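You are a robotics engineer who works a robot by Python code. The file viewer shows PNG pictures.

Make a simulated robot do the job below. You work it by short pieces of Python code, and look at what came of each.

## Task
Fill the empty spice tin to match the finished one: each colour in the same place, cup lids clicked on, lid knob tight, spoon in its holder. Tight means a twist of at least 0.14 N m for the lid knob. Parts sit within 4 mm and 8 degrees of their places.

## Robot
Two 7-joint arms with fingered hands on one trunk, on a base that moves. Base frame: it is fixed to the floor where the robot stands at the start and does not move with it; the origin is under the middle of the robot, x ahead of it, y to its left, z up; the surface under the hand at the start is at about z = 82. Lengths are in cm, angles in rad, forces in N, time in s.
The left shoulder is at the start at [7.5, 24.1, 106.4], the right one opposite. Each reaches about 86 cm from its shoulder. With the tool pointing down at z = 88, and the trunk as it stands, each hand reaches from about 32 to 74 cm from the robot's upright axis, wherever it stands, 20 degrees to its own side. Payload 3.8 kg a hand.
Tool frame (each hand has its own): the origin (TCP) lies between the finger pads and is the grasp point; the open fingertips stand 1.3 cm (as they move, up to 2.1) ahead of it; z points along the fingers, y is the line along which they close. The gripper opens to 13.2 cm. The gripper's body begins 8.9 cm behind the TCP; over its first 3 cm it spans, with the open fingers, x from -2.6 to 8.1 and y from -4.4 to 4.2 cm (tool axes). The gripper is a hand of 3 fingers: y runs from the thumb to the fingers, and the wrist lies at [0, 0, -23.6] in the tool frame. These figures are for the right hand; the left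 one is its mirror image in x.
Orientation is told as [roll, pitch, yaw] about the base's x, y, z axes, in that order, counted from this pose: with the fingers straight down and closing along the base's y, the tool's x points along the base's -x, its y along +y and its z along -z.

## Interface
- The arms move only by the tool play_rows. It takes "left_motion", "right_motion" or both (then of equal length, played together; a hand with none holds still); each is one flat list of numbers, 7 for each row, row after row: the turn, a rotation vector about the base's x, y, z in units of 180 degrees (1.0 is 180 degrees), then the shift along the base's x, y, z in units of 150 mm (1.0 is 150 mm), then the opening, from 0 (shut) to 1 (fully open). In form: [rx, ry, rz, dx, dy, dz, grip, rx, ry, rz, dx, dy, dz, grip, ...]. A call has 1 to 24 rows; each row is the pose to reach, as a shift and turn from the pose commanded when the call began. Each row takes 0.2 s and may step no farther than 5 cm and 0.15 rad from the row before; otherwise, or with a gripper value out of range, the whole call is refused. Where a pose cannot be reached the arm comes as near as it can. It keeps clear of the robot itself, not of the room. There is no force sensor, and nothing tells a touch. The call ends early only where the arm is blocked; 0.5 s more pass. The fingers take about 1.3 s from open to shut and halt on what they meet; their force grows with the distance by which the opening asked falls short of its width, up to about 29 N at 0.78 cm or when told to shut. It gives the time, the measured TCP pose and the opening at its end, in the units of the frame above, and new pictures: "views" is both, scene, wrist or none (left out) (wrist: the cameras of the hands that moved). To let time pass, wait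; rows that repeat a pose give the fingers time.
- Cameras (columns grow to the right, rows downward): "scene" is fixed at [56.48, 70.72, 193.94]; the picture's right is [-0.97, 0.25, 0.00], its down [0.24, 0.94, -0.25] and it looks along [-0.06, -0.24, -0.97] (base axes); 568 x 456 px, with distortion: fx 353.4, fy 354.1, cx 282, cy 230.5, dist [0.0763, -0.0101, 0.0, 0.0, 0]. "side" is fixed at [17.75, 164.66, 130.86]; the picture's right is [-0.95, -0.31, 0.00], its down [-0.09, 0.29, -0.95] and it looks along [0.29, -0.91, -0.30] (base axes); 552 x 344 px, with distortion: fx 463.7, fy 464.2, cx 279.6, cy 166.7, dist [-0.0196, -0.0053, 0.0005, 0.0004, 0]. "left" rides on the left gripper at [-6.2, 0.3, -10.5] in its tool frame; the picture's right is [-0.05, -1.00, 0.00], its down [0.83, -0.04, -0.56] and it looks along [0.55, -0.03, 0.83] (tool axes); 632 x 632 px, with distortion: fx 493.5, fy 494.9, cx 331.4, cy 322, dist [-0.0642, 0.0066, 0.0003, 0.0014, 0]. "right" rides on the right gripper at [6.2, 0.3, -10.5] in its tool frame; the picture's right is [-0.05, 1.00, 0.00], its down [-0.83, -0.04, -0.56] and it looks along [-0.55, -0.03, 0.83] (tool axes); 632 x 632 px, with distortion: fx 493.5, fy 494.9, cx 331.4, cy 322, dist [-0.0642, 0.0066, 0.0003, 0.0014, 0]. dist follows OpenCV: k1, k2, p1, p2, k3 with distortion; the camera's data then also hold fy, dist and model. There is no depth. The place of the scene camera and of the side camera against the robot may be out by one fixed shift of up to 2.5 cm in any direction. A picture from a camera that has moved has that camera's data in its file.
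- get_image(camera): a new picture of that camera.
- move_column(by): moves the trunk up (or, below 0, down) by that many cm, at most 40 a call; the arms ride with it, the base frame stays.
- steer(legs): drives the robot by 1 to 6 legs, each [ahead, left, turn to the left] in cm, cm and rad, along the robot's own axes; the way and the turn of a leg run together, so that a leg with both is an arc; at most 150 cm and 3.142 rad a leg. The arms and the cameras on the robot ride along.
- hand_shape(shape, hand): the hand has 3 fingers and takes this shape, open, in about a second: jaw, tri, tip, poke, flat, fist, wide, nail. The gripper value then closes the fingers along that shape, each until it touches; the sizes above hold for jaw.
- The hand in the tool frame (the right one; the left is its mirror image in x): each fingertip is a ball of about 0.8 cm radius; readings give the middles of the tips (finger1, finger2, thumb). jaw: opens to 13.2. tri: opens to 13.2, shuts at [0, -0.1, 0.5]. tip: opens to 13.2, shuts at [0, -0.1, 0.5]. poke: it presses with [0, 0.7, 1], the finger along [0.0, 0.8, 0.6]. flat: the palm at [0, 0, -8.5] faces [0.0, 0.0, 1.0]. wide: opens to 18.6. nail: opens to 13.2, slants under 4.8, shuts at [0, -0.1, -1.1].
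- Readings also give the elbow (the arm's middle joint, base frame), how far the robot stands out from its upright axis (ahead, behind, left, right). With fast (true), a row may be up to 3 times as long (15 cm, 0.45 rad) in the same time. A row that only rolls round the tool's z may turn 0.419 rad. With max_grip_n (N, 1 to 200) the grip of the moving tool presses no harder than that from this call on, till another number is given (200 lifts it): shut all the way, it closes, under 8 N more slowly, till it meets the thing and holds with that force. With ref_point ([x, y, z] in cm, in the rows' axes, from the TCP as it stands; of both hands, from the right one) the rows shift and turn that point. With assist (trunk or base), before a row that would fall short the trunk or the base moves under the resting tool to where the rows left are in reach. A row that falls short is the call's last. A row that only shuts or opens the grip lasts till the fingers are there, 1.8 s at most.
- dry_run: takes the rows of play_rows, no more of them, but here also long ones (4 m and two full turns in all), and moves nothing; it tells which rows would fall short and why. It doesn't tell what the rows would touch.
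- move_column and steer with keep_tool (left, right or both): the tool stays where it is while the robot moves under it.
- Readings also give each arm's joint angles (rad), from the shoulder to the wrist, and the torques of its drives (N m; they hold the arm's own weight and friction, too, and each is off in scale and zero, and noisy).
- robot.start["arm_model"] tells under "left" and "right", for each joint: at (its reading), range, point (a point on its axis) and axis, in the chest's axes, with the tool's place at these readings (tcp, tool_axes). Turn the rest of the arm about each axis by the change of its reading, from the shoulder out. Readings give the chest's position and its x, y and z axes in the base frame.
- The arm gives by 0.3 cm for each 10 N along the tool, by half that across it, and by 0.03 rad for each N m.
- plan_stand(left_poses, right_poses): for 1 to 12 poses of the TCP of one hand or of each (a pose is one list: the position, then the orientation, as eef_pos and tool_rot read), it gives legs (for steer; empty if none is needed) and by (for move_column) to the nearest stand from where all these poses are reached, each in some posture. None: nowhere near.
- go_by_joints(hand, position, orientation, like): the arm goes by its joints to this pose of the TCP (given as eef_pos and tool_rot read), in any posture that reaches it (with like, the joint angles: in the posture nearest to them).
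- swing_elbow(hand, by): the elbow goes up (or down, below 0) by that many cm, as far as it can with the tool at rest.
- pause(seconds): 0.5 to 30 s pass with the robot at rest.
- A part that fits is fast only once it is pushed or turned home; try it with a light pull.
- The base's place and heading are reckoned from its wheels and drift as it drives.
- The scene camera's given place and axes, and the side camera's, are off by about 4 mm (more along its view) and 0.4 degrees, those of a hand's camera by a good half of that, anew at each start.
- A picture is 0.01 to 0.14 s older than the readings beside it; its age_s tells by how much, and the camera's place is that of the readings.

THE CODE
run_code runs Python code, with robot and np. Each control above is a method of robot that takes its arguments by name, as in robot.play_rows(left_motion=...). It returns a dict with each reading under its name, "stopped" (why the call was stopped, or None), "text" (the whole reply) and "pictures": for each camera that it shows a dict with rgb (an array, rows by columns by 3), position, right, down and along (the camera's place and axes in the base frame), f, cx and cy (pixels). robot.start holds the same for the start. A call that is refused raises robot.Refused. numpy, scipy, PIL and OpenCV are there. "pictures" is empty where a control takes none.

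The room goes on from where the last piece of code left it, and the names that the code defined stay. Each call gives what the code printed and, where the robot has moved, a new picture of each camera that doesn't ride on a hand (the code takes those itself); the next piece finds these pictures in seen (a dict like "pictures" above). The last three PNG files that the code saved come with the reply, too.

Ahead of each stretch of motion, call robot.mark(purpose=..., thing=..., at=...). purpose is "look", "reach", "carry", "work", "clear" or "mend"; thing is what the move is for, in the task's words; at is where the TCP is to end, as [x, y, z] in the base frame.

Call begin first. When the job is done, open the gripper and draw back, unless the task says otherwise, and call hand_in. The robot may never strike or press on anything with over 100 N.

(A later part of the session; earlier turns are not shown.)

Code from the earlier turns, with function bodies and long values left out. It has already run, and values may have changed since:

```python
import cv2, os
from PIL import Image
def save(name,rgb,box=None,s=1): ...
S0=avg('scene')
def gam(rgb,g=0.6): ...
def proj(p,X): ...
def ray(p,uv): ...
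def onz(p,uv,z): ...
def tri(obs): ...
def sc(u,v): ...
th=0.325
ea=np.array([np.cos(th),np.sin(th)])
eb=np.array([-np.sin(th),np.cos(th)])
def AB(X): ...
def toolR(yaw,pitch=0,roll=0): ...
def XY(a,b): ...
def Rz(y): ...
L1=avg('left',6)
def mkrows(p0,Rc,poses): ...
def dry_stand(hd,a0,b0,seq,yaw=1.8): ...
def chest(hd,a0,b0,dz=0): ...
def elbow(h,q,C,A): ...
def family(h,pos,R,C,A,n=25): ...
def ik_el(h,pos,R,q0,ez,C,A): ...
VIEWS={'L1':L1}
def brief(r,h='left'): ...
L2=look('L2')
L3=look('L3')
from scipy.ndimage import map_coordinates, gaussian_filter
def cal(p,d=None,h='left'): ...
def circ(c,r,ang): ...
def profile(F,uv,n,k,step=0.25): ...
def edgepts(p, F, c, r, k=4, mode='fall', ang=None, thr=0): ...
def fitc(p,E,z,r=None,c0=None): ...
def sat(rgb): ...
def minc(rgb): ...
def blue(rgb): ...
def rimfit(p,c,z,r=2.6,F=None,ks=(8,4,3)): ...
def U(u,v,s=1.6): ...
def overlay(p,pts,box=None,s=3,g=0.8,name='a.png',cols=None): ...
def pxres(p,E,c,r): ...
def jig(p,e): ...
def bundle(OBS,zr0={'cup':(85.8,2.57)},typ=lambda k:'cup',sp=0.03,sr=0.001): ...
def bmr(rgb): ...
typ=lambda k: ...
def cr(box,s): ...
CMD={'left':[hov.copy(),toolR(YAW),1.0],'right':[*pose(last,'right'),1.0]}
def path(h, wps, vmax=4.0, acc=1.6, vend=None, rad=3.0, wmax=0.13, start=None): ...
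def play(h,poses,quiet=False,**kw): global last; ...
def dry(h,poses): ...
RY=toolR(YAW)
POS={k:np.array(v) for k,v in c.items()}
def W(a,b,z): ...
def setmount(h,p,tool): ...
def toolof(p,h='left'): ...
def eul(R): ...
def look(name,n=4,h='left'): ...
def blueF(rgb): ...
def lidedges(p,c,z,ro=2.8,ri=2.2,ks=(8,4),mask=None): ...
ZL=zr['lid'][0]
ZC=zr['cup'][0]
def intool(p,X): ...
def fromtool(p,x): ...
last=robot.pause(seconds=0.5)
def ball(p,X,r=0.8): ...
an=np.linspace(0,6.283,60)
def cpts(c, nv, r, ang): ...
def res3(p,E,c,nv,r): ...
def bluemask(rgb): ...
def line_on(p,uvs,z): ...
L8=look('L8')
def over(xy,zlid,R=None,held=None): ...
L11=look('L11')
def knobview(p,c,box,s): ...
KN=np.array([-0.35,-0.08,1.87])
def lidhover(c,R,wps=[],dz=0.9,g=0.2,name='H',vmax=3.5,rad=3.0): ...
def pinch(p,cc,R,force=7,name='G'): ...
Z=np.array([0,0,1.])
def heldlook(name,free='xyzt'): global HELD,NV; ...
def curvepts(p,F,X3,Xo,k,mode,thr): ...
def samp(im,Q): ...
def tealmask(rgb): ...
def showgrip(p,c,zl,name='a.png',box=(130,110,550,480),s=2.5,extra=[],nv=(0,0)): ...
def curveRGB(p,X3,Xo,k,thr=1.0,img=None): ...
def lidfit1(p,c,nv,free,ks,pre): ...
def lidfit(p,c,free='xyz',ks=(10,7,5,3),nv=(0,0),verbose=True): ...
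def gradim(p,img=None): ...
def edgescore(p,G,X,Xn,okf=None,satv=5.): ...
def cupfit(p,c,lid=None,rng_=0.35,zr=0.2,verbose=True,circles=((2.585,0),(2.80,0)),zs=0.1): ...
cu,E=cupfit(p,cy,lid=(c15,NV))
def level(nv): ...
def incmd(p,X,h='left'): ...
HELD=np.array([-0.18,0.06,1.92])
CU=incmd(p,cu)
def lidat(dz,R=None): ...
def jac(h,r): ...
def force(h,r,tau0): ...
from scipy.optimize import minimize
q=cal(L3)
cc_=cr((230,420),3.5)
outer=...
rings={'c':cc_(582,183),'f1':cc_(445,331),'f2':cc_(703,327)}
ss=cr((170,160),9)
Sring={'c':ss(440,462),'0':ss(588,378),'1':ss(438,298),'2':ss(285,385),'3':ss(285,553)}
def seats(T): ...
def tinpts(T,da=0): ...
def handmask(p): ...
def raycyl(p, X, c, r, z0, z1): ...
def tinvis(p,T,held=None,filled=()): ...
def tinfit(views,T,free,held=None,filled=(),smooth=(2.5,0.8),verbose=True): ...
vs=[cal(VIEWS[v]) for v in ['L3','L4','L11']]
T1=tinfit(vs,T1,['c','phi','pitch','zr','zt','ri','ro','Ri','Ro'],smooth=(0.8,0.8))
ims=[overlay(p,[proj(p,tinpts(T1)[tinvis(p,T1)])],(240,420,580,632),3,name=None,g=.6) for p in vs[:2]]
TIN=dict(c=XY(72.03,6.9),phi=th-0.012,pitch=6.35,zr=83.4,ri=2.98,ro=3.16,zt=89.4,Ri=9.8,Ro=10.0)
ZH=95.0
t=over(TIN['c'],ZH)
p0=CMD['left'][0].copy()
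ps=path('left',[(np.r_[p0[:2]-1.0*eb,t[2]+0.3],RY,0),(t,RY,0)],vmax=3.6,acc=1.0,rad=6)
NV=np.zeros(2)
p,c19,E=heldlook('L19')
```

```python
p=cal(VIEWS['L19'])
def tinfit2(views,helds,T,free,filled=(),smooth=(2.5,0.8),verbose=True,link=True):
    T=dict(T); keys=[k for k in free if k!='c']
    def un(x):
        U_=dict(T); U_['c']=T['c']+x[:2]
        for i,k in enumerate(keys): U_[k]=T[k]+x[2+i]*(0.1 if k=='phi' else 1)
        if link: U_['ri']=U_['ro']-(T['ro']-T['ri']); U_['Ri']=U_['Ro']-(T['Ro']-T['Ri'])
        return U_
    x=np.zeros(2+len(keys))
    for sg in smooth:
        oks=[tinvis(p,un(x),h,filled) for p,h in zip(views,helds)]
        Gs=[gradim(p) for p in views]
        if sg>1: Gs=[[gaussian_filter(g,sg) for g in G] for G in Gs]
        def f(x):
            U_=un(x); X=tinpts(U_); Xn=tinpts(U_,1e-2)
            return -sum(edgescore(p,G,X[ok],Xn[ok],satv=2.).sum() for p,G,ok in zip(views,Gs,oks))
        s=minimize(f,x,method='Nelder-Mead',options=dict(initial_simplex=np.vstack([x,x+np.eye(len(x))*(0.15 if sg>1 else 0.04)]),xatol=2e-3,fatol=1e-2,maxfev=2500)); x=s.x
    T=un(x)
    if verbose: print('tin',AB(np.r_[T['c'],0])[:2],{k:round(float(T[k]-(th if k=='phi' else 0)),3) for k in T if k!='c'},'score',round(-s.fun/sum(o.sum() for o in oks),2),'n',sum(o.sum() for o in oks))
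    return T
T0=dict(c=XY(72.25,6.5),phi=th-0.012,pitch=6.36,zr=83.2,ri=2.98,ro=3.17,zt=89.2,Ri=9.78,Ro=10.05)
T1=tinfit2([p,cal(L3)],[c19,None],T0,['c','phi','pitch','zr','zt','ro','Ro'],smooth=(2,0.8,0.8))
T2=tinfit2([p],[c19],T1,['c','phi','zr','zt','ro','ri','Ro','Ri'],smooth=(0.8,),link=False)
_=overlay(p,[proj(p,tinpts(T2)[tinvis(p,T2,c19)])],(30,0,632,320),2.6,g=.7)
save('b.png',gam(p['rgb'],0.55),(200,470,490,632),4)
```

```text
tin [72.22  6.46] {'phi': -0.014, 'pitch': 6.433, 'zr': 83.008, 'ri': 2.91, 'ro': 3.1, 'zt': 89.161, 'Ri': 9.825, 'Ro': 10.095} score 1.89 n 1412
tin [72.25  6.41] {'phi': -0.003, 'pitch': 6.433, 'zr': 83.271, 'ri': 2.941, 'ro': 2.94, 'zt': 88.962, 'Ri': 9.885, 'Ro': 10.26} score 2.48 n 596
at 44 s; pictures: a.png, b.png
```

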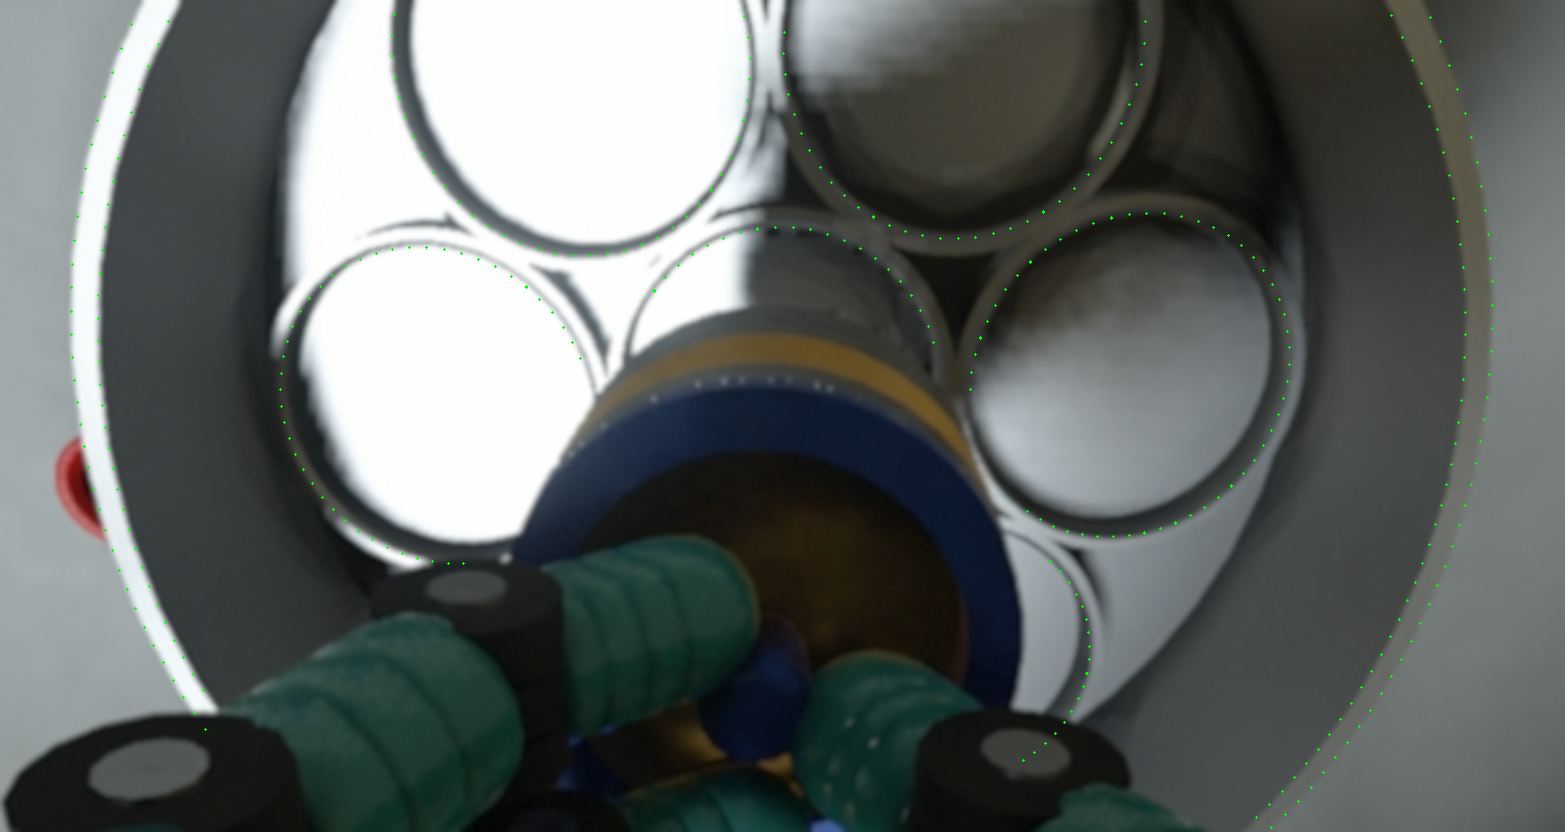

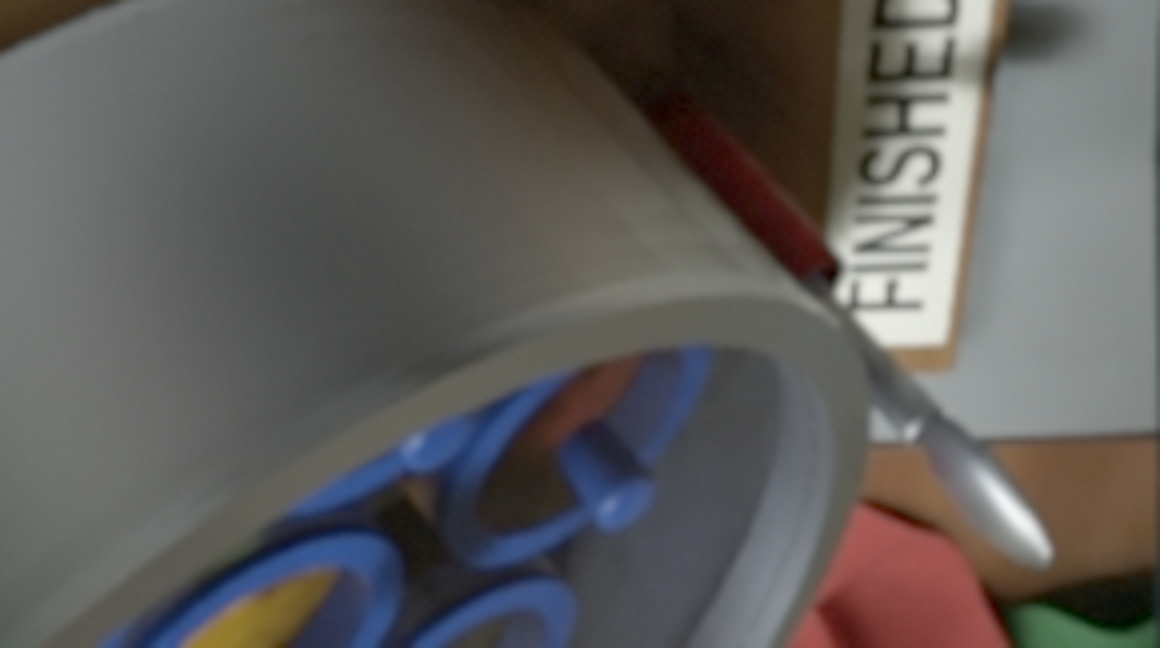

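```python
TIN=dict(c=XY(72.24,6.43),phi=th-0.006,pitch=6.42,zr=83.27,ri=2.94,ro=3.2,zt=89.1,Ri=9.83,Ro=10.17)
TT=tinfit2([p],[c19],TIN,['c','phi'],smooth=(0.8,))
ST=incmd(p,np.r_[seats(TT)[0],TIN['zr']]); print('seat in cmd frame',AB(ST))
HC=4.05   # lid top over cup bottom
RL=level(NV)@CMD['left'][1]
def cupat(dz,R=None): R=RL if R is None else R; return ST+[0,0,dz+HC]-R@HELD
play('left',path('left',[(cupat(3.0),RL,0),(cupat(0.7),RL,0)],vmax=2.5,acc=1.0,rad=1.5))
NV=np.zeros(2); p,c20,E=heldlook('L20')
TT=tinfit2([p],[c20],TT,['c'],smooth=(1.5,0.8))
print('cup bottom - seat',AB(c20-HC*np.r_[NV,1]-np.r_[seats(TT)[0],TIN['zr']]))
_=showgrip(p,c20,c20[2],extra=[E,proj(p,tinpts(TT)[tinvis(p,TT,c20)]),proj(p,cpts(c20-HC*np.r_[NV,1],NV,2.77,an)[0])],box=(0,0,632,400),s=2.4,nv=NV)
```

```text
tin [72.26  6.44] {'phi': -0.002, 'pitch': 6.42, 'zr': 83.27, 'ri': 2.94, 'ro': 3.2, 'zt': 89.1, 'Ri': 9.83, 'Ro': 10.17} score 2.14 n 599
seat in cmd frame [72.16  6.5  83.34]
t 45.2 AB [72.28  6.16 90.08] rot [0.013, -0.016, 1.799] w 0.19 q [ 2.    0.78 -1.22  1.2  -1.54  1.7   1.19] elb [ 61.24  33.38 110.62] tq [17.91  4.2   5.96  1.48  0.09  0.04  0.08] tips [[-1.16, 1.03, 0.54], [1.25, 0.29, 0.29], [-0.02, -1.0, 0.43]]  
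   err [ 0.02 -0.09  0.09]
L20 tool [72.11  6.27 90.07] [0.0126, -0.0156, 1.7989] err [-0.16  0.02  0.08] 3
lid [72.02  6.52 88.15] tilt [-0.017, -0.004] in tool [-0.2   0.09  1.92] inl 118 score 168 med 0.0104
tin [72.06  6.57] {'phi': -0.002, 'pitch': 6.42, 'zr': 83.27, 'ri': 2.94, 'ro': 3.2, 'zt': 89.1, 'Ri': 9.83, 'Ro': 10.17} score 1.82 n 483
cup bottom - seat [ 0.03 -0.04  0.83]
at 45 s; pictures: scene, side, a.png
```

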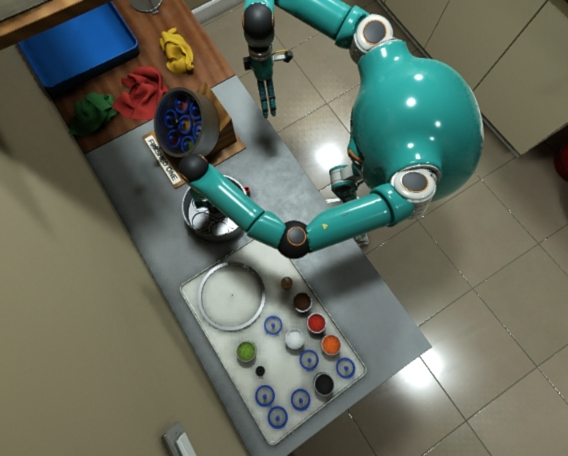

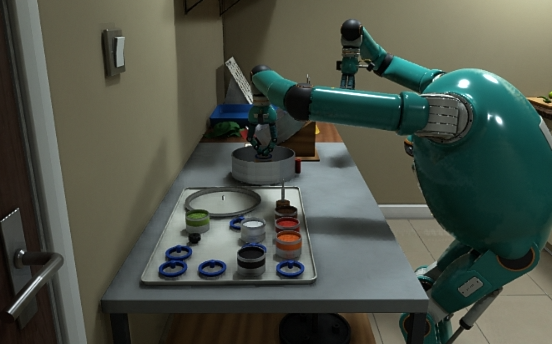

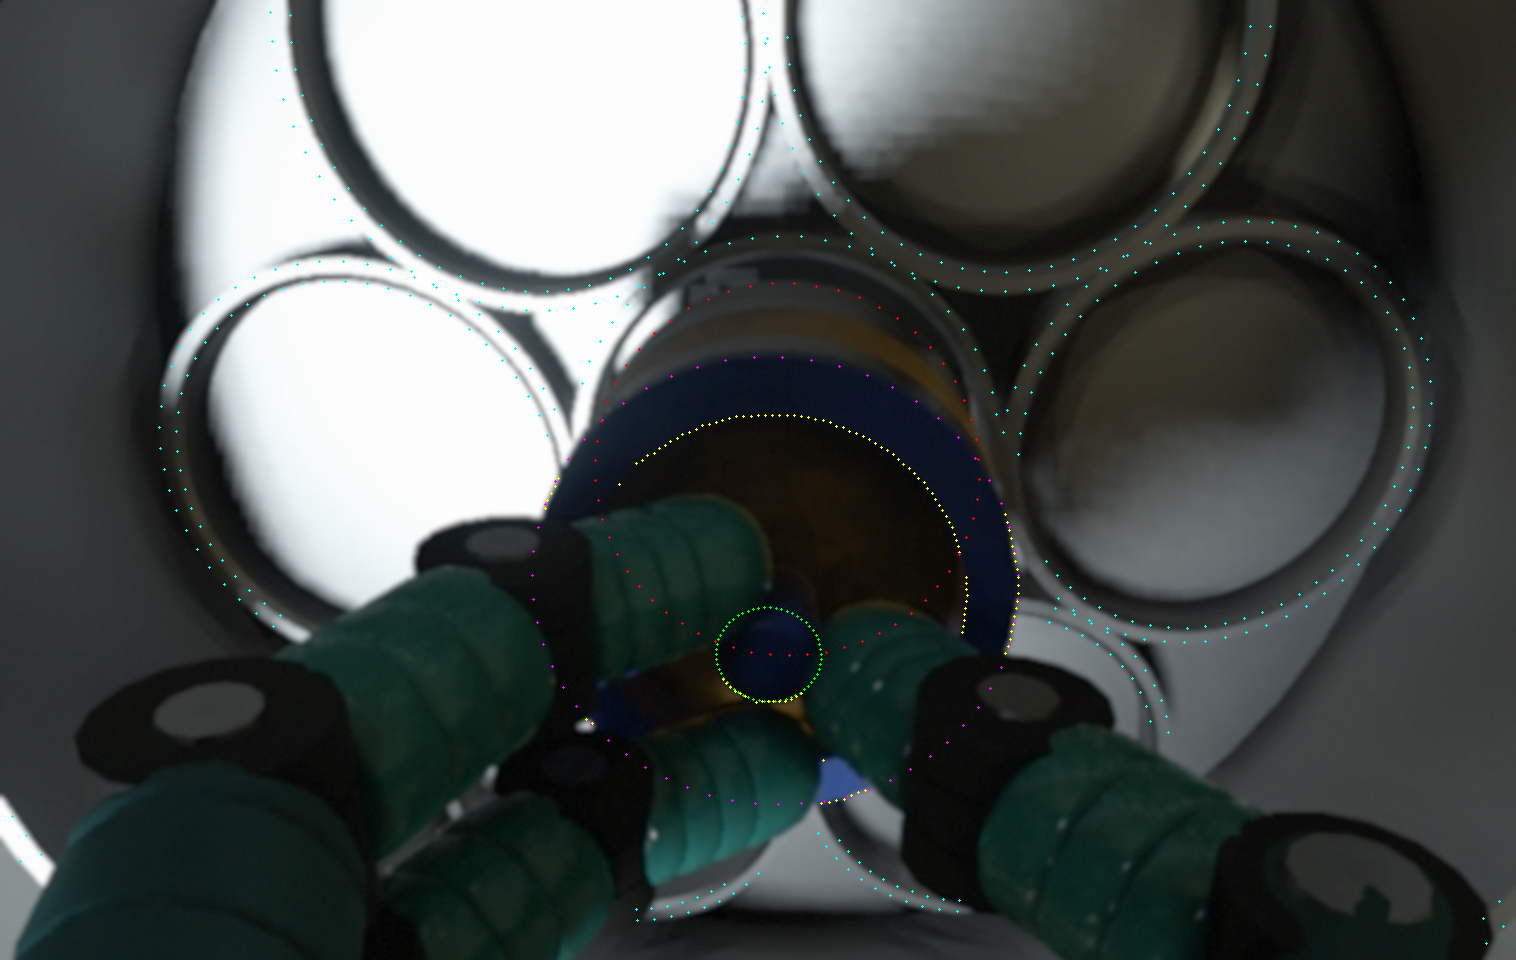

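```python
tau0=np.array(last['left_joint torques'])
play('left',[(cupat(0.1),RL,0),(cupat(-0.6),RL,0),(cupat(-1.15),RL,0)])
p,c21,E=heldlook('L21'); print('F',force('left',last,tau0))
TT=tinfit2([p],[c21],TT,['c'],smooth=(1.5,0.8))
print('cup bottom - seat',AB(c21-HC*np.r_[NV,1]-np.r_[seats(TT)[0],TIN['zr']]))
_=showgrip(p,c21,c21[2],extra=[E,proj(p,tinpts(TT)[tinvis(p,TT,c21)])],box=(0,0,632,400),s=2,nv=NV)
```

```text
t 46.1 AB [72.35  6.18 88.43] rot [0.018, -0.018, 1.801] w 0.21 q [ 1.97  0.77 -1.22  1.19 -1.55  1.68  1.19] elb [ 61.31  33.46 109.62] tq [15.87  3.68  4.73  2.02  0.31  0.07  0.09] tips [[-1.16, 1.03, 0.54], [1.25, 0.29, 0.29], [-0.02, -1.0, 0.43]]  
   err [ 0.1  -0.07  0.27]
L21 tool [72.27  6.14 88.31] [0.0199, -0.0193, 1.7979] err [ 0.02 -0.11  0.15] 1
lid [72.19  6.39 86.44] tilt [-0.031, -0.005] in tool [-0.2   0.07  1.88] inl 117 score 189 med 0.0087
F [-0.92 -0.24 -3.69]
tin [72.16  6.53] {'phi': -0.002, 'pitch': 6.42, 'zr': 83.27, 'ri': 2.94, 'ro': 3.2, 'zt': 89.1, 'Ri': 9.83, 'Ro': 10.17} score 1.69 n 487
cup bottom - seat [ 0.16 -0.12 -0.88]
at 46 s; pictures: scene, side, a.png
```

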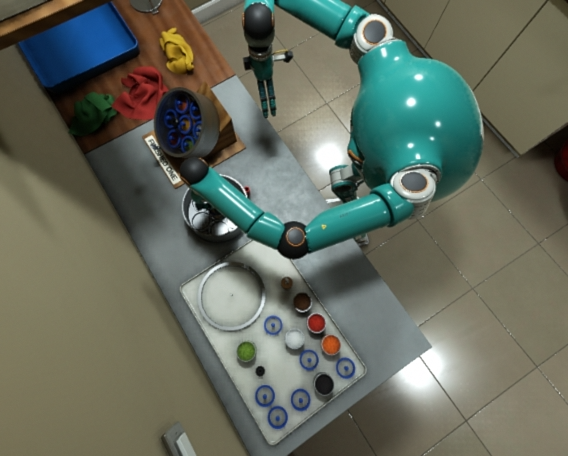

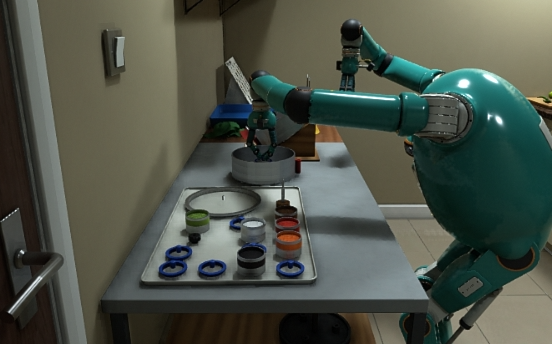

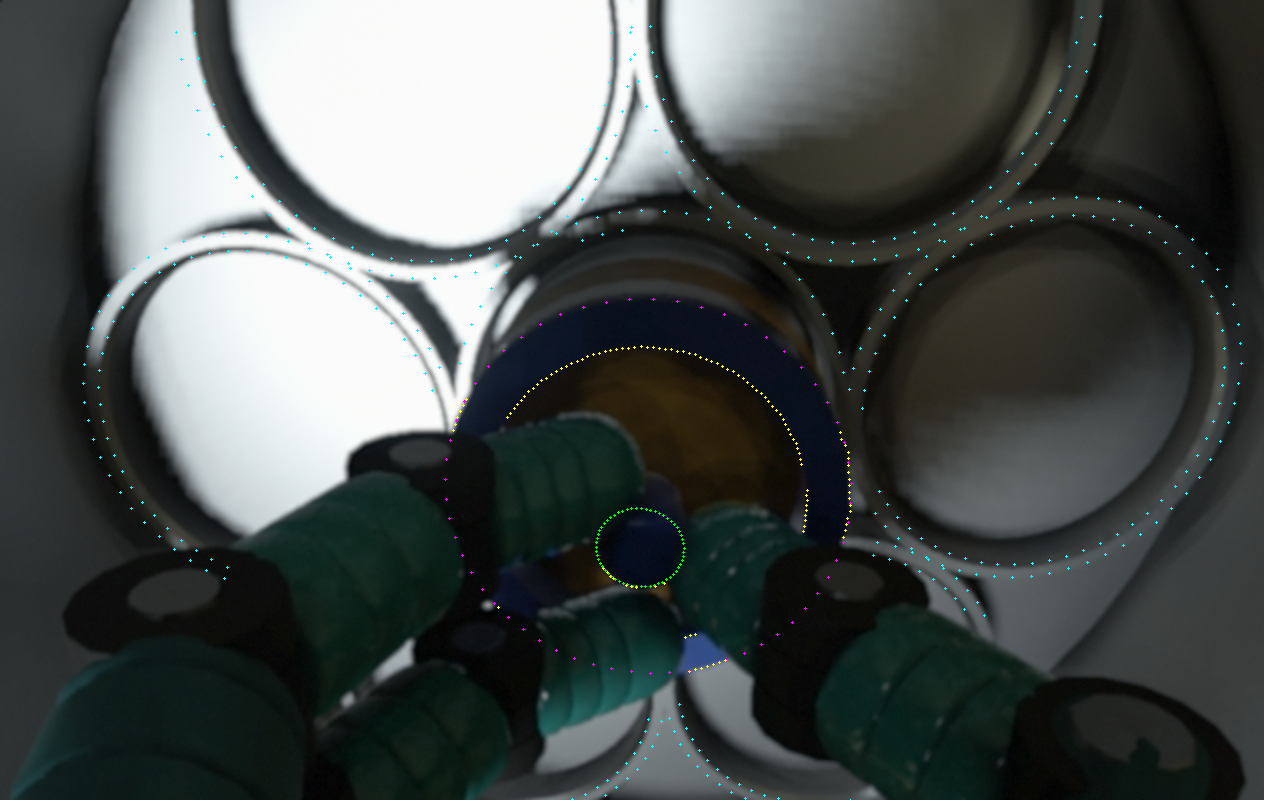

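```python
p0=CMD['left'][0].copy()
robot.mark(purpose='clear',thing='yellow cup',at=list(p0+[0,0,5]))
play('left',[(p0+0.2*Z,RL,0.17),(p0+0.3*Z,RL,0.18),(p0+1.3*Z,RL,0.2),(p0+3.2*Z,RY,0.2),(p0+4.5*Z,RY,0.2)])
V=look('L22'); p=cal(V); c22,nv,E=lidfit(p,c21,'xyzt')
TT=tinfit2([p],[None],TT,['c'],filled=[0],smooth=(1.5,0.8)); print('lid - seat',AB(c22-np.r_[seats(TT)[0],TIN['zr']]))
_=showgrip(p,c22,c22[2],extra=[E,proj(p,tinpts(TT)[tinvis(p,TT,None,[0])])],box=(0,0,632,632),s=1.6,nv=nv)
f12=cr((140,85),12)
for k,uv in {'left':(365,470),'left2':(375,345),'upright':(690,335),'red':(425,665),'orange':(530,265),'yellow':(565,500)}.items():
    u=np.array([f12(*uv)]); print(k,samp(S0['rgb'],u)[0])
print('tray cups',[ (k,samp(S0['rgb'],np.array([sc(*uv)]))[0]) for k,uv in {'black':(582,942),'brown':(516,695),'red':(559,759),'orange':(603,824)}.items()])
```

```text
t 47.4 AB [72.23  6.19 92.8 ] rot [0.001, 0.004, 1.8] w 2.58 q [ 2.03  0.79 -1.2   1.2  -1.52  1.72  1.19] elb [ 61.3   33.58 111.73] tq [17.48  3.52  5.45  0.64  0.1   0.12  0.04] tips [[-1.16, 2.13, 0.59], [1.18, 1.95, 0.44], [-0.06, -2.23, 0.43]]  
   err [-0.03 -0.06  0.14]
L22 tool [72.13  6.21 92.72] [-0.0001, -0.0004, 1.8012] err [-0.13 -0.04  0.06] 0
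lid [72.06  6.42 86.45] tilt [0.001, -0.011] in tool [-0.2   0.09  6.27] inl 290 score 293 med 0.0054
tin [72.09  6.59] {'phi': -0.002, 'pitch': 6.42, 'zr': 83.27, 'ri': 2.94, 'ro': 3.2, 'zt': 89.1, 'Ri': 9.83, 'Ro': 10.17} score 1.82 n 600
lid - seat [-0.03 -0.17  3.18]
left [ 2.67  8.61 27.1 ]
left2 [ 1.94  3.85 12.04]
upright [11.25  6.37  5.14]
red [17.95  5.29  8.8 ]
orange [84.74 40.52 32.52]
yellow [97.2  72.73 27.46]
tray cups [('black', array([30.27, 30.23, 30.43])), ('brown', array([75.37, 50.12, 30.86])), ('red', array([146.44,  39.28,  28.69])), ('orange', array([195.84,  89.42,  34.68]))]
at 47 s; pictures: scene, side, a.png
```

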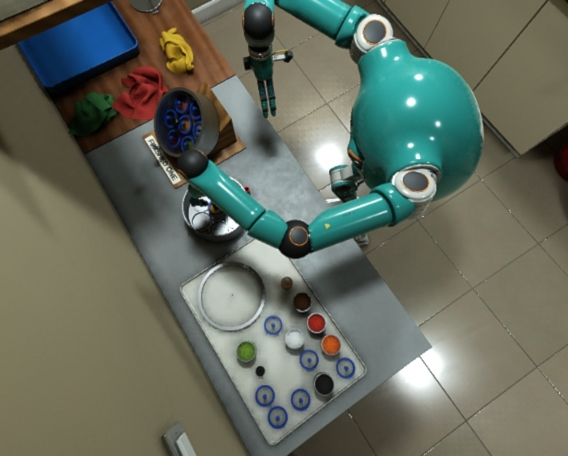

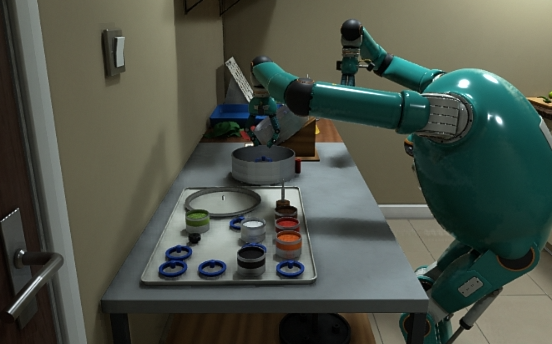

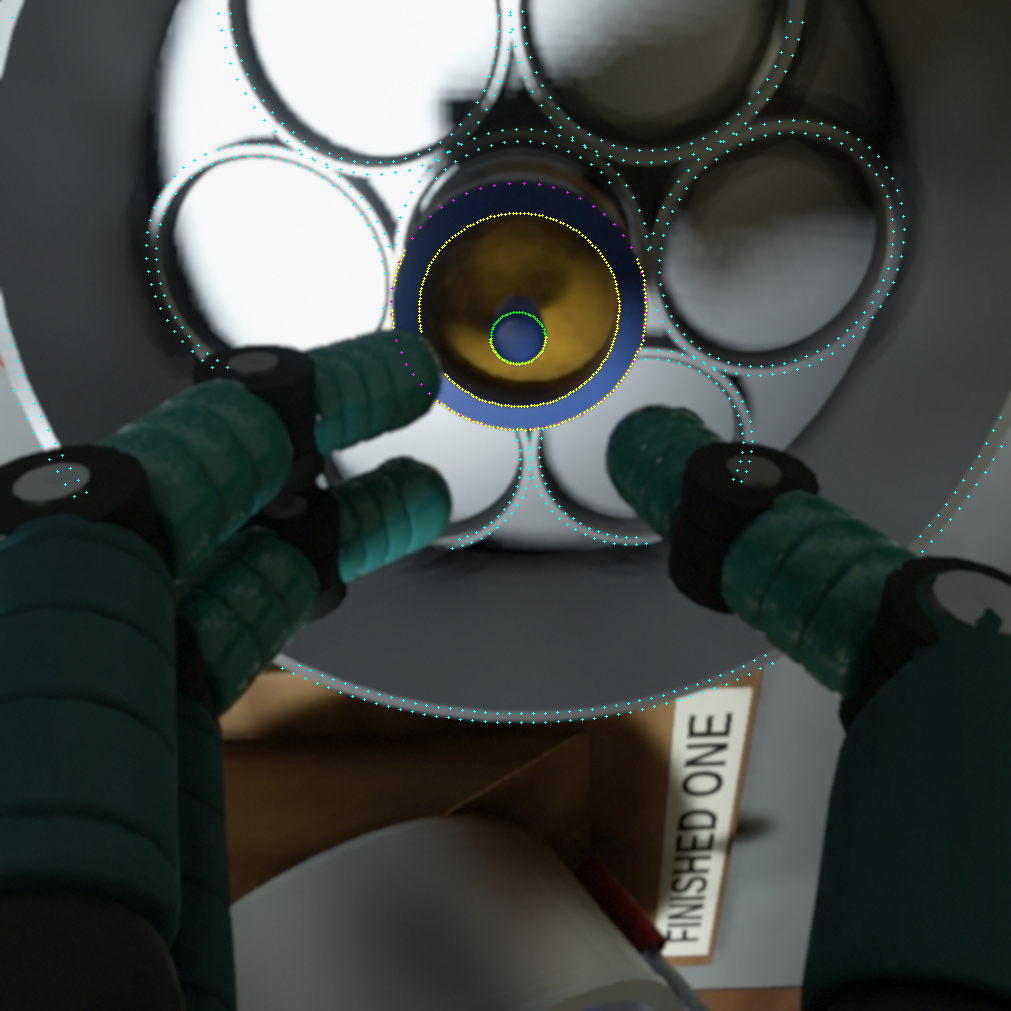

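```python
def onx(V,uv,x):
    q=cal(V); T,R=q['tool']; C=(q['position']-T)@R; d=ray(q,uv)@R; return C+d*(x-C[0])/d[0]
for nm,V,pts_ in [('w2.6',VIEWS['L22'],[U(253,362),U(50,484),U(754,472),U(975,598)]),
                  ('held',VIEWS['L21'],[U(420,452,2),U(175,592,2),U(850,580,2),U(1135,735,2)]),
                  ('shut',L11,[U(382,364),U(183,472),U(632,463),U(862,577)]),
                  ('w5.6',L8,[cr((40,60),2)(112,336),None,cr((40,60),2)(966,476),None])]:
    print(nm,[None if u is None else onx(V,u,x)[1:].round(2).tolist() for u,x in zip(pts_,[-1.95,-2.05,-0.8,-0.9])])
V=VIEWS['L22']; print('disc r',np.linalg.norm(onx(V,U(193,378),-1.95)-onx(V,U(312,372),-1.95))/2,np.linalg.norm(onx(V,U(686,468),-.8)-onx(V,U(818,490),-.8))/2)
# spoon top
print('spoon tip',AB(tri([(cal(L2),U(655,438)),(cal(L1),U(865,80))])[0]))
```

```text
w2.6 [[3.59, -0.82], [4.61, -4.12], [-3.24, -1.11], [-5.1, -3.84]]
held [[2.52, -0.69], [3.82, -3.86], [-2.22, -0.99], [-4.37, -3.7]]
shut [[1.9, -0.7], [3.41, -3.8], [-1.55, -1.03], [-3.9, -3.53]]
w5.6 [[4.84, -1.03], None, [-4.42, -1.13], None]
disc r 0.7370919040965005 0.8944509986523699
spoon tip [66.01 37.44 90.16]
at 47 s; pictures: none, as the robot has not moved
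```

```python
def handsph(w):
    S=[]
    for x,sg,(ty_,dy,dz,my,mz,by) in [(-1.1,1,(0.83,2.3,-0.78,3.55,-4.05,3.2)),(1.3,1,(0.83,2.3,-0.78,3.55,-4.05,3.2)),(0.1,-1,(0.9,1.95,-1.08,4.05,-3.8,3.2))]:
        J=np.array([[x,sg*(ty_+w/2),0.8],[x,sg*(dy+w/2),dz],[x,sg*(my+.41*w),mz],[x,sg*by,-8.9]])
        for i in range(3):
            for s in np.linspace(0,1,5): S.append(np.r_[J[i]+(J[i+1]-J[i])*s,0.8 if i==0 and s<.7 else 0.92])
    for y in (-2,0,2): S.append([0,y,-11.5,2.8])
    for x in (-3.5,-5,-6.5): S.append([x,0.2,-10.6,1.8])
    return np.array(S)
def cyl_d(P,o):
    x,y,r,z1=o; dr=np.hypot(P[:,0]-x,P[:,1]-y)-r; dz=P[:,2]-z1
    return np.where((dr>0)&(dz>0),np.hypot(dr,dz),np.maximum(dr,dz))
def wall_d(P):
    rr=np.hypot(*(P[:,:2]-TIN['c']).T); dr=abs(rr-10.0)-0.18; dz=P[:,2]-TIN['zt']
    return np.where((dr>0)&(dz>0),np.hypot(dr,dz),np.maximum(dr,dz))
POS['white']=XY(73.57,53.2); POS['green']=XY(86.9,48.6); POS['l6']=XY(76.7,46.9); POS['l3']=XY(81.0,67.6); POS['l2']=XY(88.7,67.8); POS['l1']=XY(88.8,61.4); POS['knob']=XY(86.5,55.2); POS['spoon']=XY(66.3,38.35)
ONTRAY={'white','green','black','orange','red','brown','l1','l2','l3','l4','l5','l6','knob','spoon'}; FILLED=[0]
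def obstacles(skip=()):
    O={}
    for k in ONTRAY:
        if k in skip: continue
        if k[0]=='l': O[k]=(*POS[k],2.8,82.95); O[k+'k']=(*POS[k],.6,84.35)
        elif k=='knob': O[k]=(*POS[k],1.4,84.5)
        elif k=='spoon': O[k]=(*POS[k],1.8,84.8); O[k+'t']=(*POS[k],1.1,92.3)
        else: O[k]=(*POS[k],2.8,86.05)
    for s in FILLED:
        if 's%d'%s not in skip: O['s%d'%s]=(*seats(TIN)[s],.6,87.85)
    O['holder']=(*(TIN['c']-11*ea),0.9,87.8)
    return O
def clear(p,R,w,skip=()):
    S=handsph(w); P=S[:,:3]@R.T+p; d={k:(cyl_d(P,o)-S[:,3]).min() for k,o in obstacles(skip).items()}; d['tin']=(wall_d(P)-S[:,3]).min()
    k=min(d,key=d.get); return round(float(d[k]),2),k
TIN['c']=XY(72.18,6.52); TIN['phi']=th-0.003
yaws=np.arange(0.3,3.7,0.25); print('yaw   ',yaws)
for l in ['l5','l6','l4','l3','l1','l2']:
    print(l,np.array([clear(np.r_[POS[l],ZL]-toolR(y)@KN,toolR(y),2.4,skip=(l,))[0] for y in yaws]))
for s in range(1,7):
    print('seat',(s-1)*60,np.array([clear(np.r_[seats(TIN)[s],86.45]-toolR(y)@[-.2,.08,1.9],toolR(y),2.0)[0] for y in yaws]))
```

```text
yaw    [0.3  0.55 0.8  1.05 1.3  1.55 1.8  2.05 2.3  2.55 2.8  3.05 3.3  3.55]
l5 [-0.23 -0.37 -0.07  0.59 -0.05 -0.23  0.09  0.02  0.14  0.67 -0.05 -0.44 -0.36 -0.13]
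l6 [-0.61 -0.54 -0.35 -0.44 -0.11  0.61  1.5   2.33  2.7   3.13  3.09  2.26  1.39  0.63]
l4 [ 0.58  0.53  0.85  1.47  1.74  1.02  0.63  0.56  0.86  0.89  0.17 -0.12  0.09  0.18]
l3 [3.   2.4  1.6  0.74 0.15 0.03 0.4  0.27 0.43 1.   1.82 2.72 3.44 2.82]
l1 [1.09 0.93 0.93 1.09 1.41 1.85 2.36 1.88 1.21 0.8  0.79 1.2  0.96 1.07]
l2 [1.13 1.05 1.12 1.34 1.6  1.66 1.87 1.49 1.01 0.69 0.58 0.67 0.95 1.01]
seat 0 [ 0.85  1.38  0.8   0.37 -0.02 -0.27 -0.41 -0.43 -0.36 -0.17  0.15  0.59  0.77  0.15]
seat 60 [-0.8  -0.61 -0.29  0.16  0.73  1.4   0.9   0.45  0.05 -0.24 -0.39 -0.44 -0.38 -0.21]
seat 120 [-0.89 -0.89 -0.88 -0.85 -0.82 -0.66 -0.36  0.07  0.61  1.26  1.01  0.52  0.12 -0.19]
seat 180 [ 0.4  -0.15 -0.58 -0.87 -0.89 -0.89 -0.89 -0.84 -0.84 -0.7  -0.42 -0.02  0.5   1.13]
seat 240 [-0.3  -0.06  0.3   0.78  0.52 -0.06 -0.51 -0.83 -0.89 -0.89 -0.89 -0.83 -0.85 -0.74]
seat 300 [-0.07 -0.31 -0.42 -0.43 -0.33 -0.12  0.22  0.69  0.64  0.04 -0.44 -0.78 -0.89 -0.89]
at 47 s; pictures: none, as the robot has not moved
```

```python
KN=np.array([-0.37,-0.08,1.87])
def check(ps,skip=(),held=None,h='left'):
    prev=CMD[h]; worst=(99,'',0)
    for i,(p,R,g) in enumerate(ps):
        for s in (0.33,0.66,1):
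            q=prev[0]+(p-prev[0])*s; c=clear(q,R,max(13.2*max(g,prev[2]),0.6),skip)
            if c[0]<worst[0]: worst=(c[0],c[1],i)
            if held:
                cc=q+R@HELD; P=np.vstack([circ(cc-[0,0,d],2.8,an[::2]) for d in (0,held/2,held)]+[[cc-[0,0,held]]])
                for k,o in obstacles(skip).items():
                    d=cyl_d(P,o).min()
                    if d<worst[0]: worst=(round(d,2),'held-'+k,i)
                d=wall_d(P).min()
                if d<worst[0]: worst=(round(d,2),'held-tin',i)
        prev=(p,R,g)
    t=robot.dry_run(**{h+'_motion':mkrows(CMD[h][0],CMD[h][1],ps[:24])})['text'].split('\n')[0]
    print('rows',len(ps),'clearance',worst,t)
    if worst[0]<0.25 or 'every row' not in t: raise RuntimeError('path not OK')
def tolid(l,cup,yaw,wps,g=0.18,rad=5.0):
    R=toolR(yaw); t=np.r_[POS[l],ZL+0.9]-R@KN
    robot.mark(purpose='reach',thing='cup lid for the %s cup'%cup,at=list(t-0.9*Z))
    ps=path('left',wps+[(t+[0,0,5.5],R,g),(t,R,g)],vmax=4.6,acc=1.4,rad=rad); check(ps,skip=(l,)); play('left',ps)
    V=look(l+'h'); p=cal(V); cc,nv,E=lidfit(p,np.r_[POS[l],ZL],'xyz',ks=(18,12,7,4,3))
    showgrip(p,cc,cc[2],extra=[E],box=(0,0,632,632),s=1.5); return p,cc,R
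p,cc,R=tolid('l4','orange',1.5,[(W(74,22,94),toolR(1.75),0.18),(W(74,48,93.5),toolR(1.6),0.18)],rad=[10,10,4])
```

```text
rows 18 clearance (1.58, 'black', 17) every row is in reach
t 51.4 AB [65.22 67.61 85.64] rot [-0.003, 0.001, 1.499] w 2.51 q [ 1.54  2.27 -1.59  1.69 -1.14  1.16 -0.28] elb [ 37.25  68.05 120.14] tq [ 1.56  5.41  5.21 -1.81  0.02 -0.01  0.08] tips [[-1.22, 2.03, 0.54], [1.18, 1.95, 0.44], [-0.02, -2.05, 0.41]]  
   err [ 0.03 -0.07 -0.04]
l4h tool [65.15 67.64 85.6 ] [-0.0025, 0.0026, 1.4998] err [-0.04 -0.04 -0.08] 1
lid [65.51 68.07 82.95] tilt [0.0, 0.0] in tool [-0.54 -0.16  2.65] inl 228 score 262 med 0.0083
at 51 s; pictures: scene, side, a.png
```

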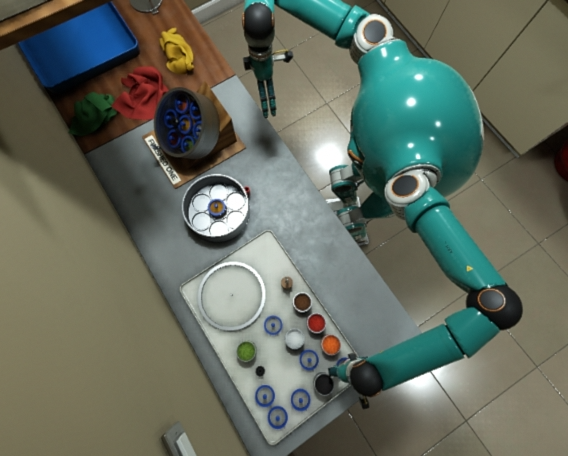

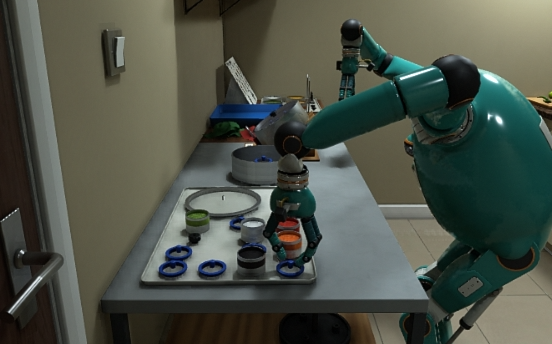

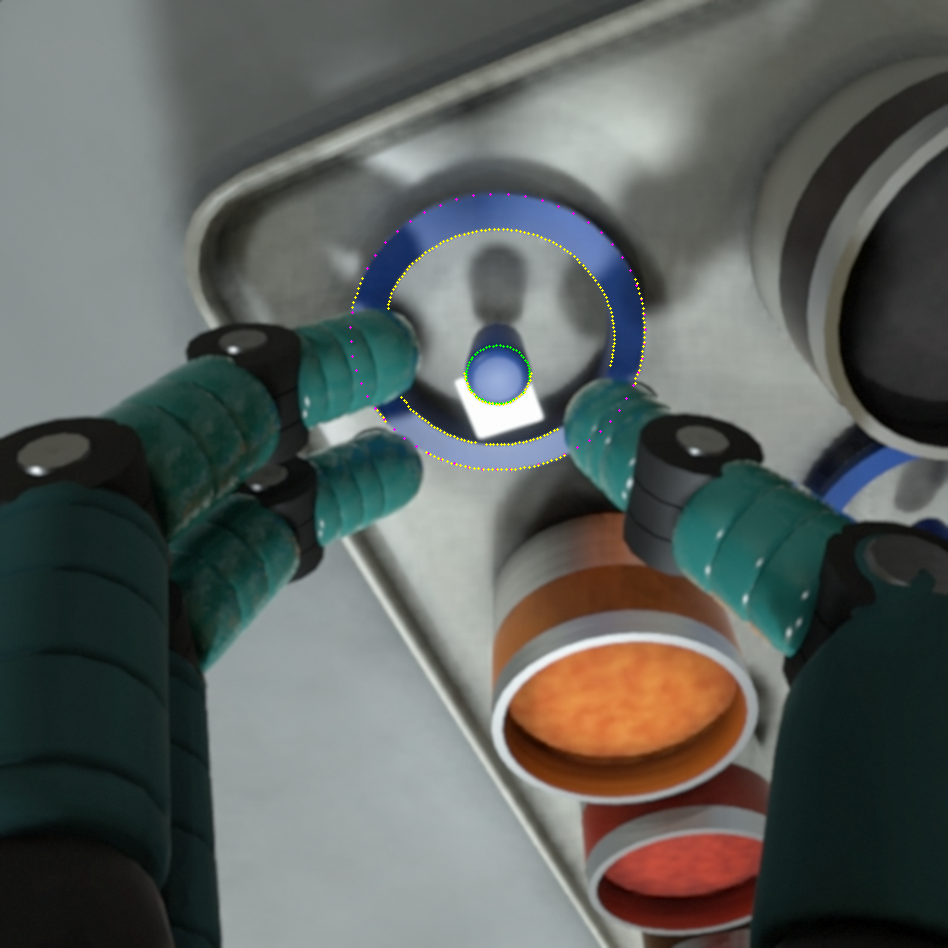

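```python
def dopinch(l,p,cc,R):
    global HELD,NV
    p,c,NV,E=pinch(p,cc,R,name=l+'g'); HELD=intool(p,c); ONTRAY.discard(l)
    showgrip(p,c,c[2],extra=[E],box=(160,70,500,400),s=2.6,nv=NV); return p,c
p,c=dopinch('l4',p,cc,R)
```

```text
corr [ 0.13  0.12 -0.78]
t 53.6 AB [65.3  67.63 84.82] rot [-0.003, 0.001, 1.499] w 0.43 q [ 1.58  2.26 -1.63  1.68 -1.15  1.15 -0.28] elb [ 37.45  68.04 119.72] tq [ 2.11  5.45  5.17 -1.77  0.09  0.    0.02] tips [[-1.23, 1.07, 0.63], [1.17, 0.63, 0.51], [0.0, -1.28, 0.44]]  
   err [-0.03 -0.18 -0.08]
l4g tool [65.23 67.8  84.84] [-0.0032, -0.0003, 1.5023] err [-0.1  -0.01 -0.07] 0
lid [65.42 68.1  82.91] tilt [0.001, 0.004] in tool [-0.35 -0.05  1.93] inl 142 score 231 med 0.0078
at 54 s; pictures: scene, side, a.png
```

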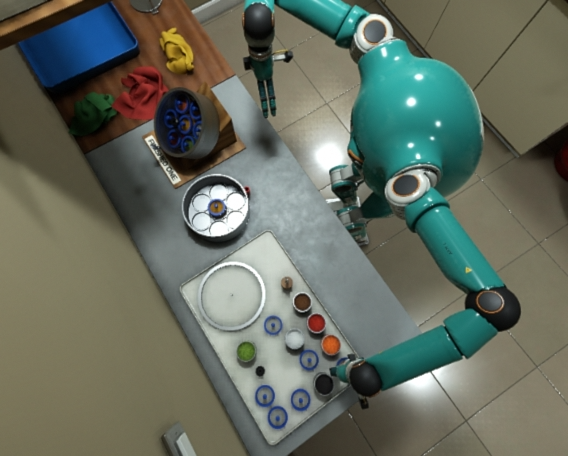

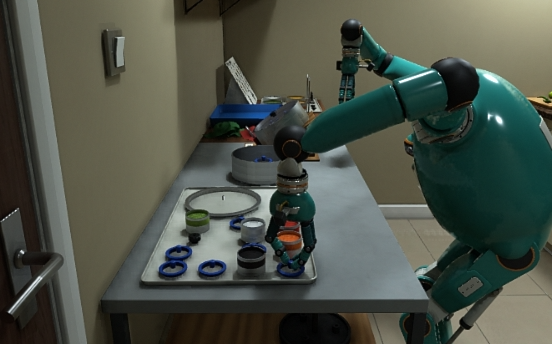

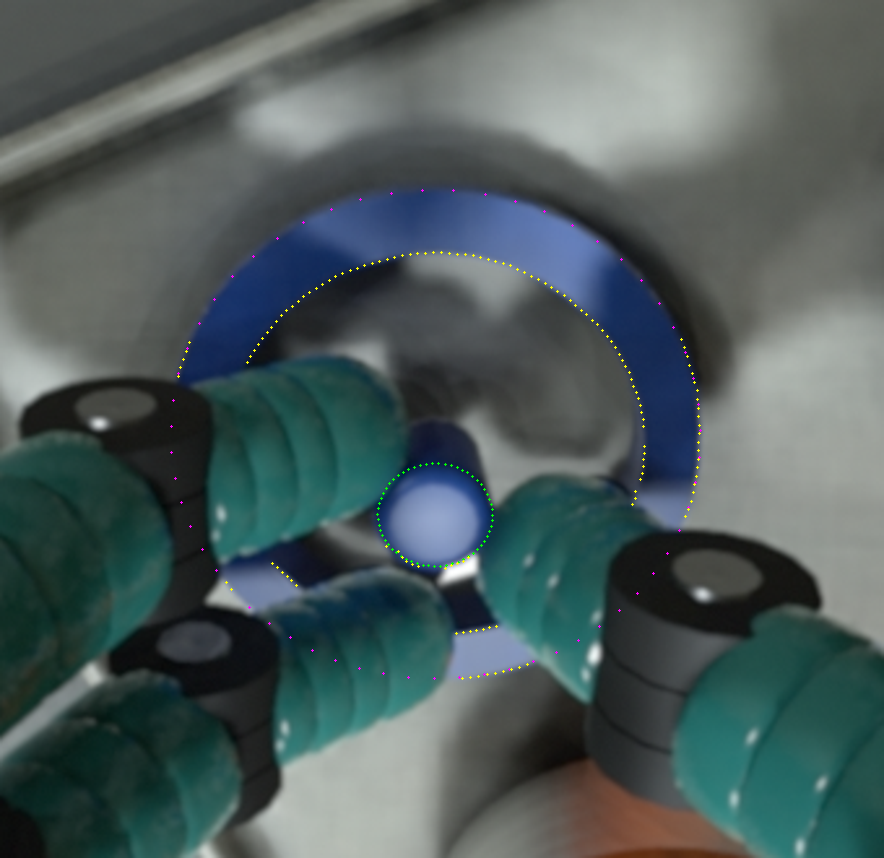

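```python
def tocup(cup,R=None,wps=[],lift=None):
    global CU,cu,cl
    R0_=CMD['left'][1]; R=R0_ if R is None else R; p0=CMD['left'][0].copy()
    t=over(POS[cup],ZC+2.1,R)
    robot.mark(purpose='carry',thing='cup lid for the %s cup'%cup,at=list(over(POS[cup],ZC+0.3,R)))
    st=(p0+0.15*Z,R0_,0)
    ps=[st]+path('left',[(np.r_[p0[:2],t[2]+0.7],R0_,0)]+wps+[(t,R,0)],vmax=3.4,acc=1.1,rad=2.6 if lift is None else lift,start=st)
    check(ps,skip=(),held=0.67); play('left',ps)
    p,cl,E=heldlook(cup+'o')
    cu,E2=cupfit(p,np.r_[POS[cup],ZC],lid=(cl,NV),circles=((2.585,0),(2.785,0)))
    CU=incmd(p,cu); print('cup in cmd frame',AB(CU),'map',AB(np.r_[POS[cup],ZC]),'cup-lid',AB(cu-cl))
    showgrip(p,cl,cl[2],extra=[E,E2],box=(160,50,500,400),s=2.8,nv=NV)
cc2,E2=cupfit(cal(VIEWS['l4h']),np.r_[POS['orange'],ZC],circles=((2.585,0),(2.785,0)))
tocup('orange')
```

```text
cup [65.58 60.37 86.11] in tool [ 6.55 -3.2  -0.48] n 320 score 2.41
rows 8 clearance (np.float64(1.41), 'held-orange', 7) every row is in reach
t 55.7 AB [65.34 59.99 90.09] rot [-0.003, -0.001, 1.499] w 0.38 q [ 1.58  2.28 -1.39  1.86 -1.19  1.31 -0.02] elb [ 37.12  67.85 120.05] tq [ 2.87  5.19  5.4  -1.93  0.19  0.03 -0.02] tips [[-1.23, 1.07, 0.63], [1.14, 0.41, 0.31], [0.0, -1.02, 0.41]]  
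   err [0.04 0.   0.03]
orangeo tool [65.14 60.08 89.97] [-0.0029, 0.0007, 1.5009] err [-0.17  0.1  -0.09] 2
lid [65.21 60.39 88.09] tilt [-0.048, 0.038] in tool [-0.32  0.06  1.87] inl 132 score 195 med 0.0126
cup [65.49 60.36 86.08] in tool [-0.39 -0.21  3.88] n 96 score 1.81
cup in cmd frame [65.65 60.26 86.18] map [65.49 60.29 86.03] cup-lid [ 0.28 -0.03 -2.01]
at 56 s; pictures: scene, side, a.png
```

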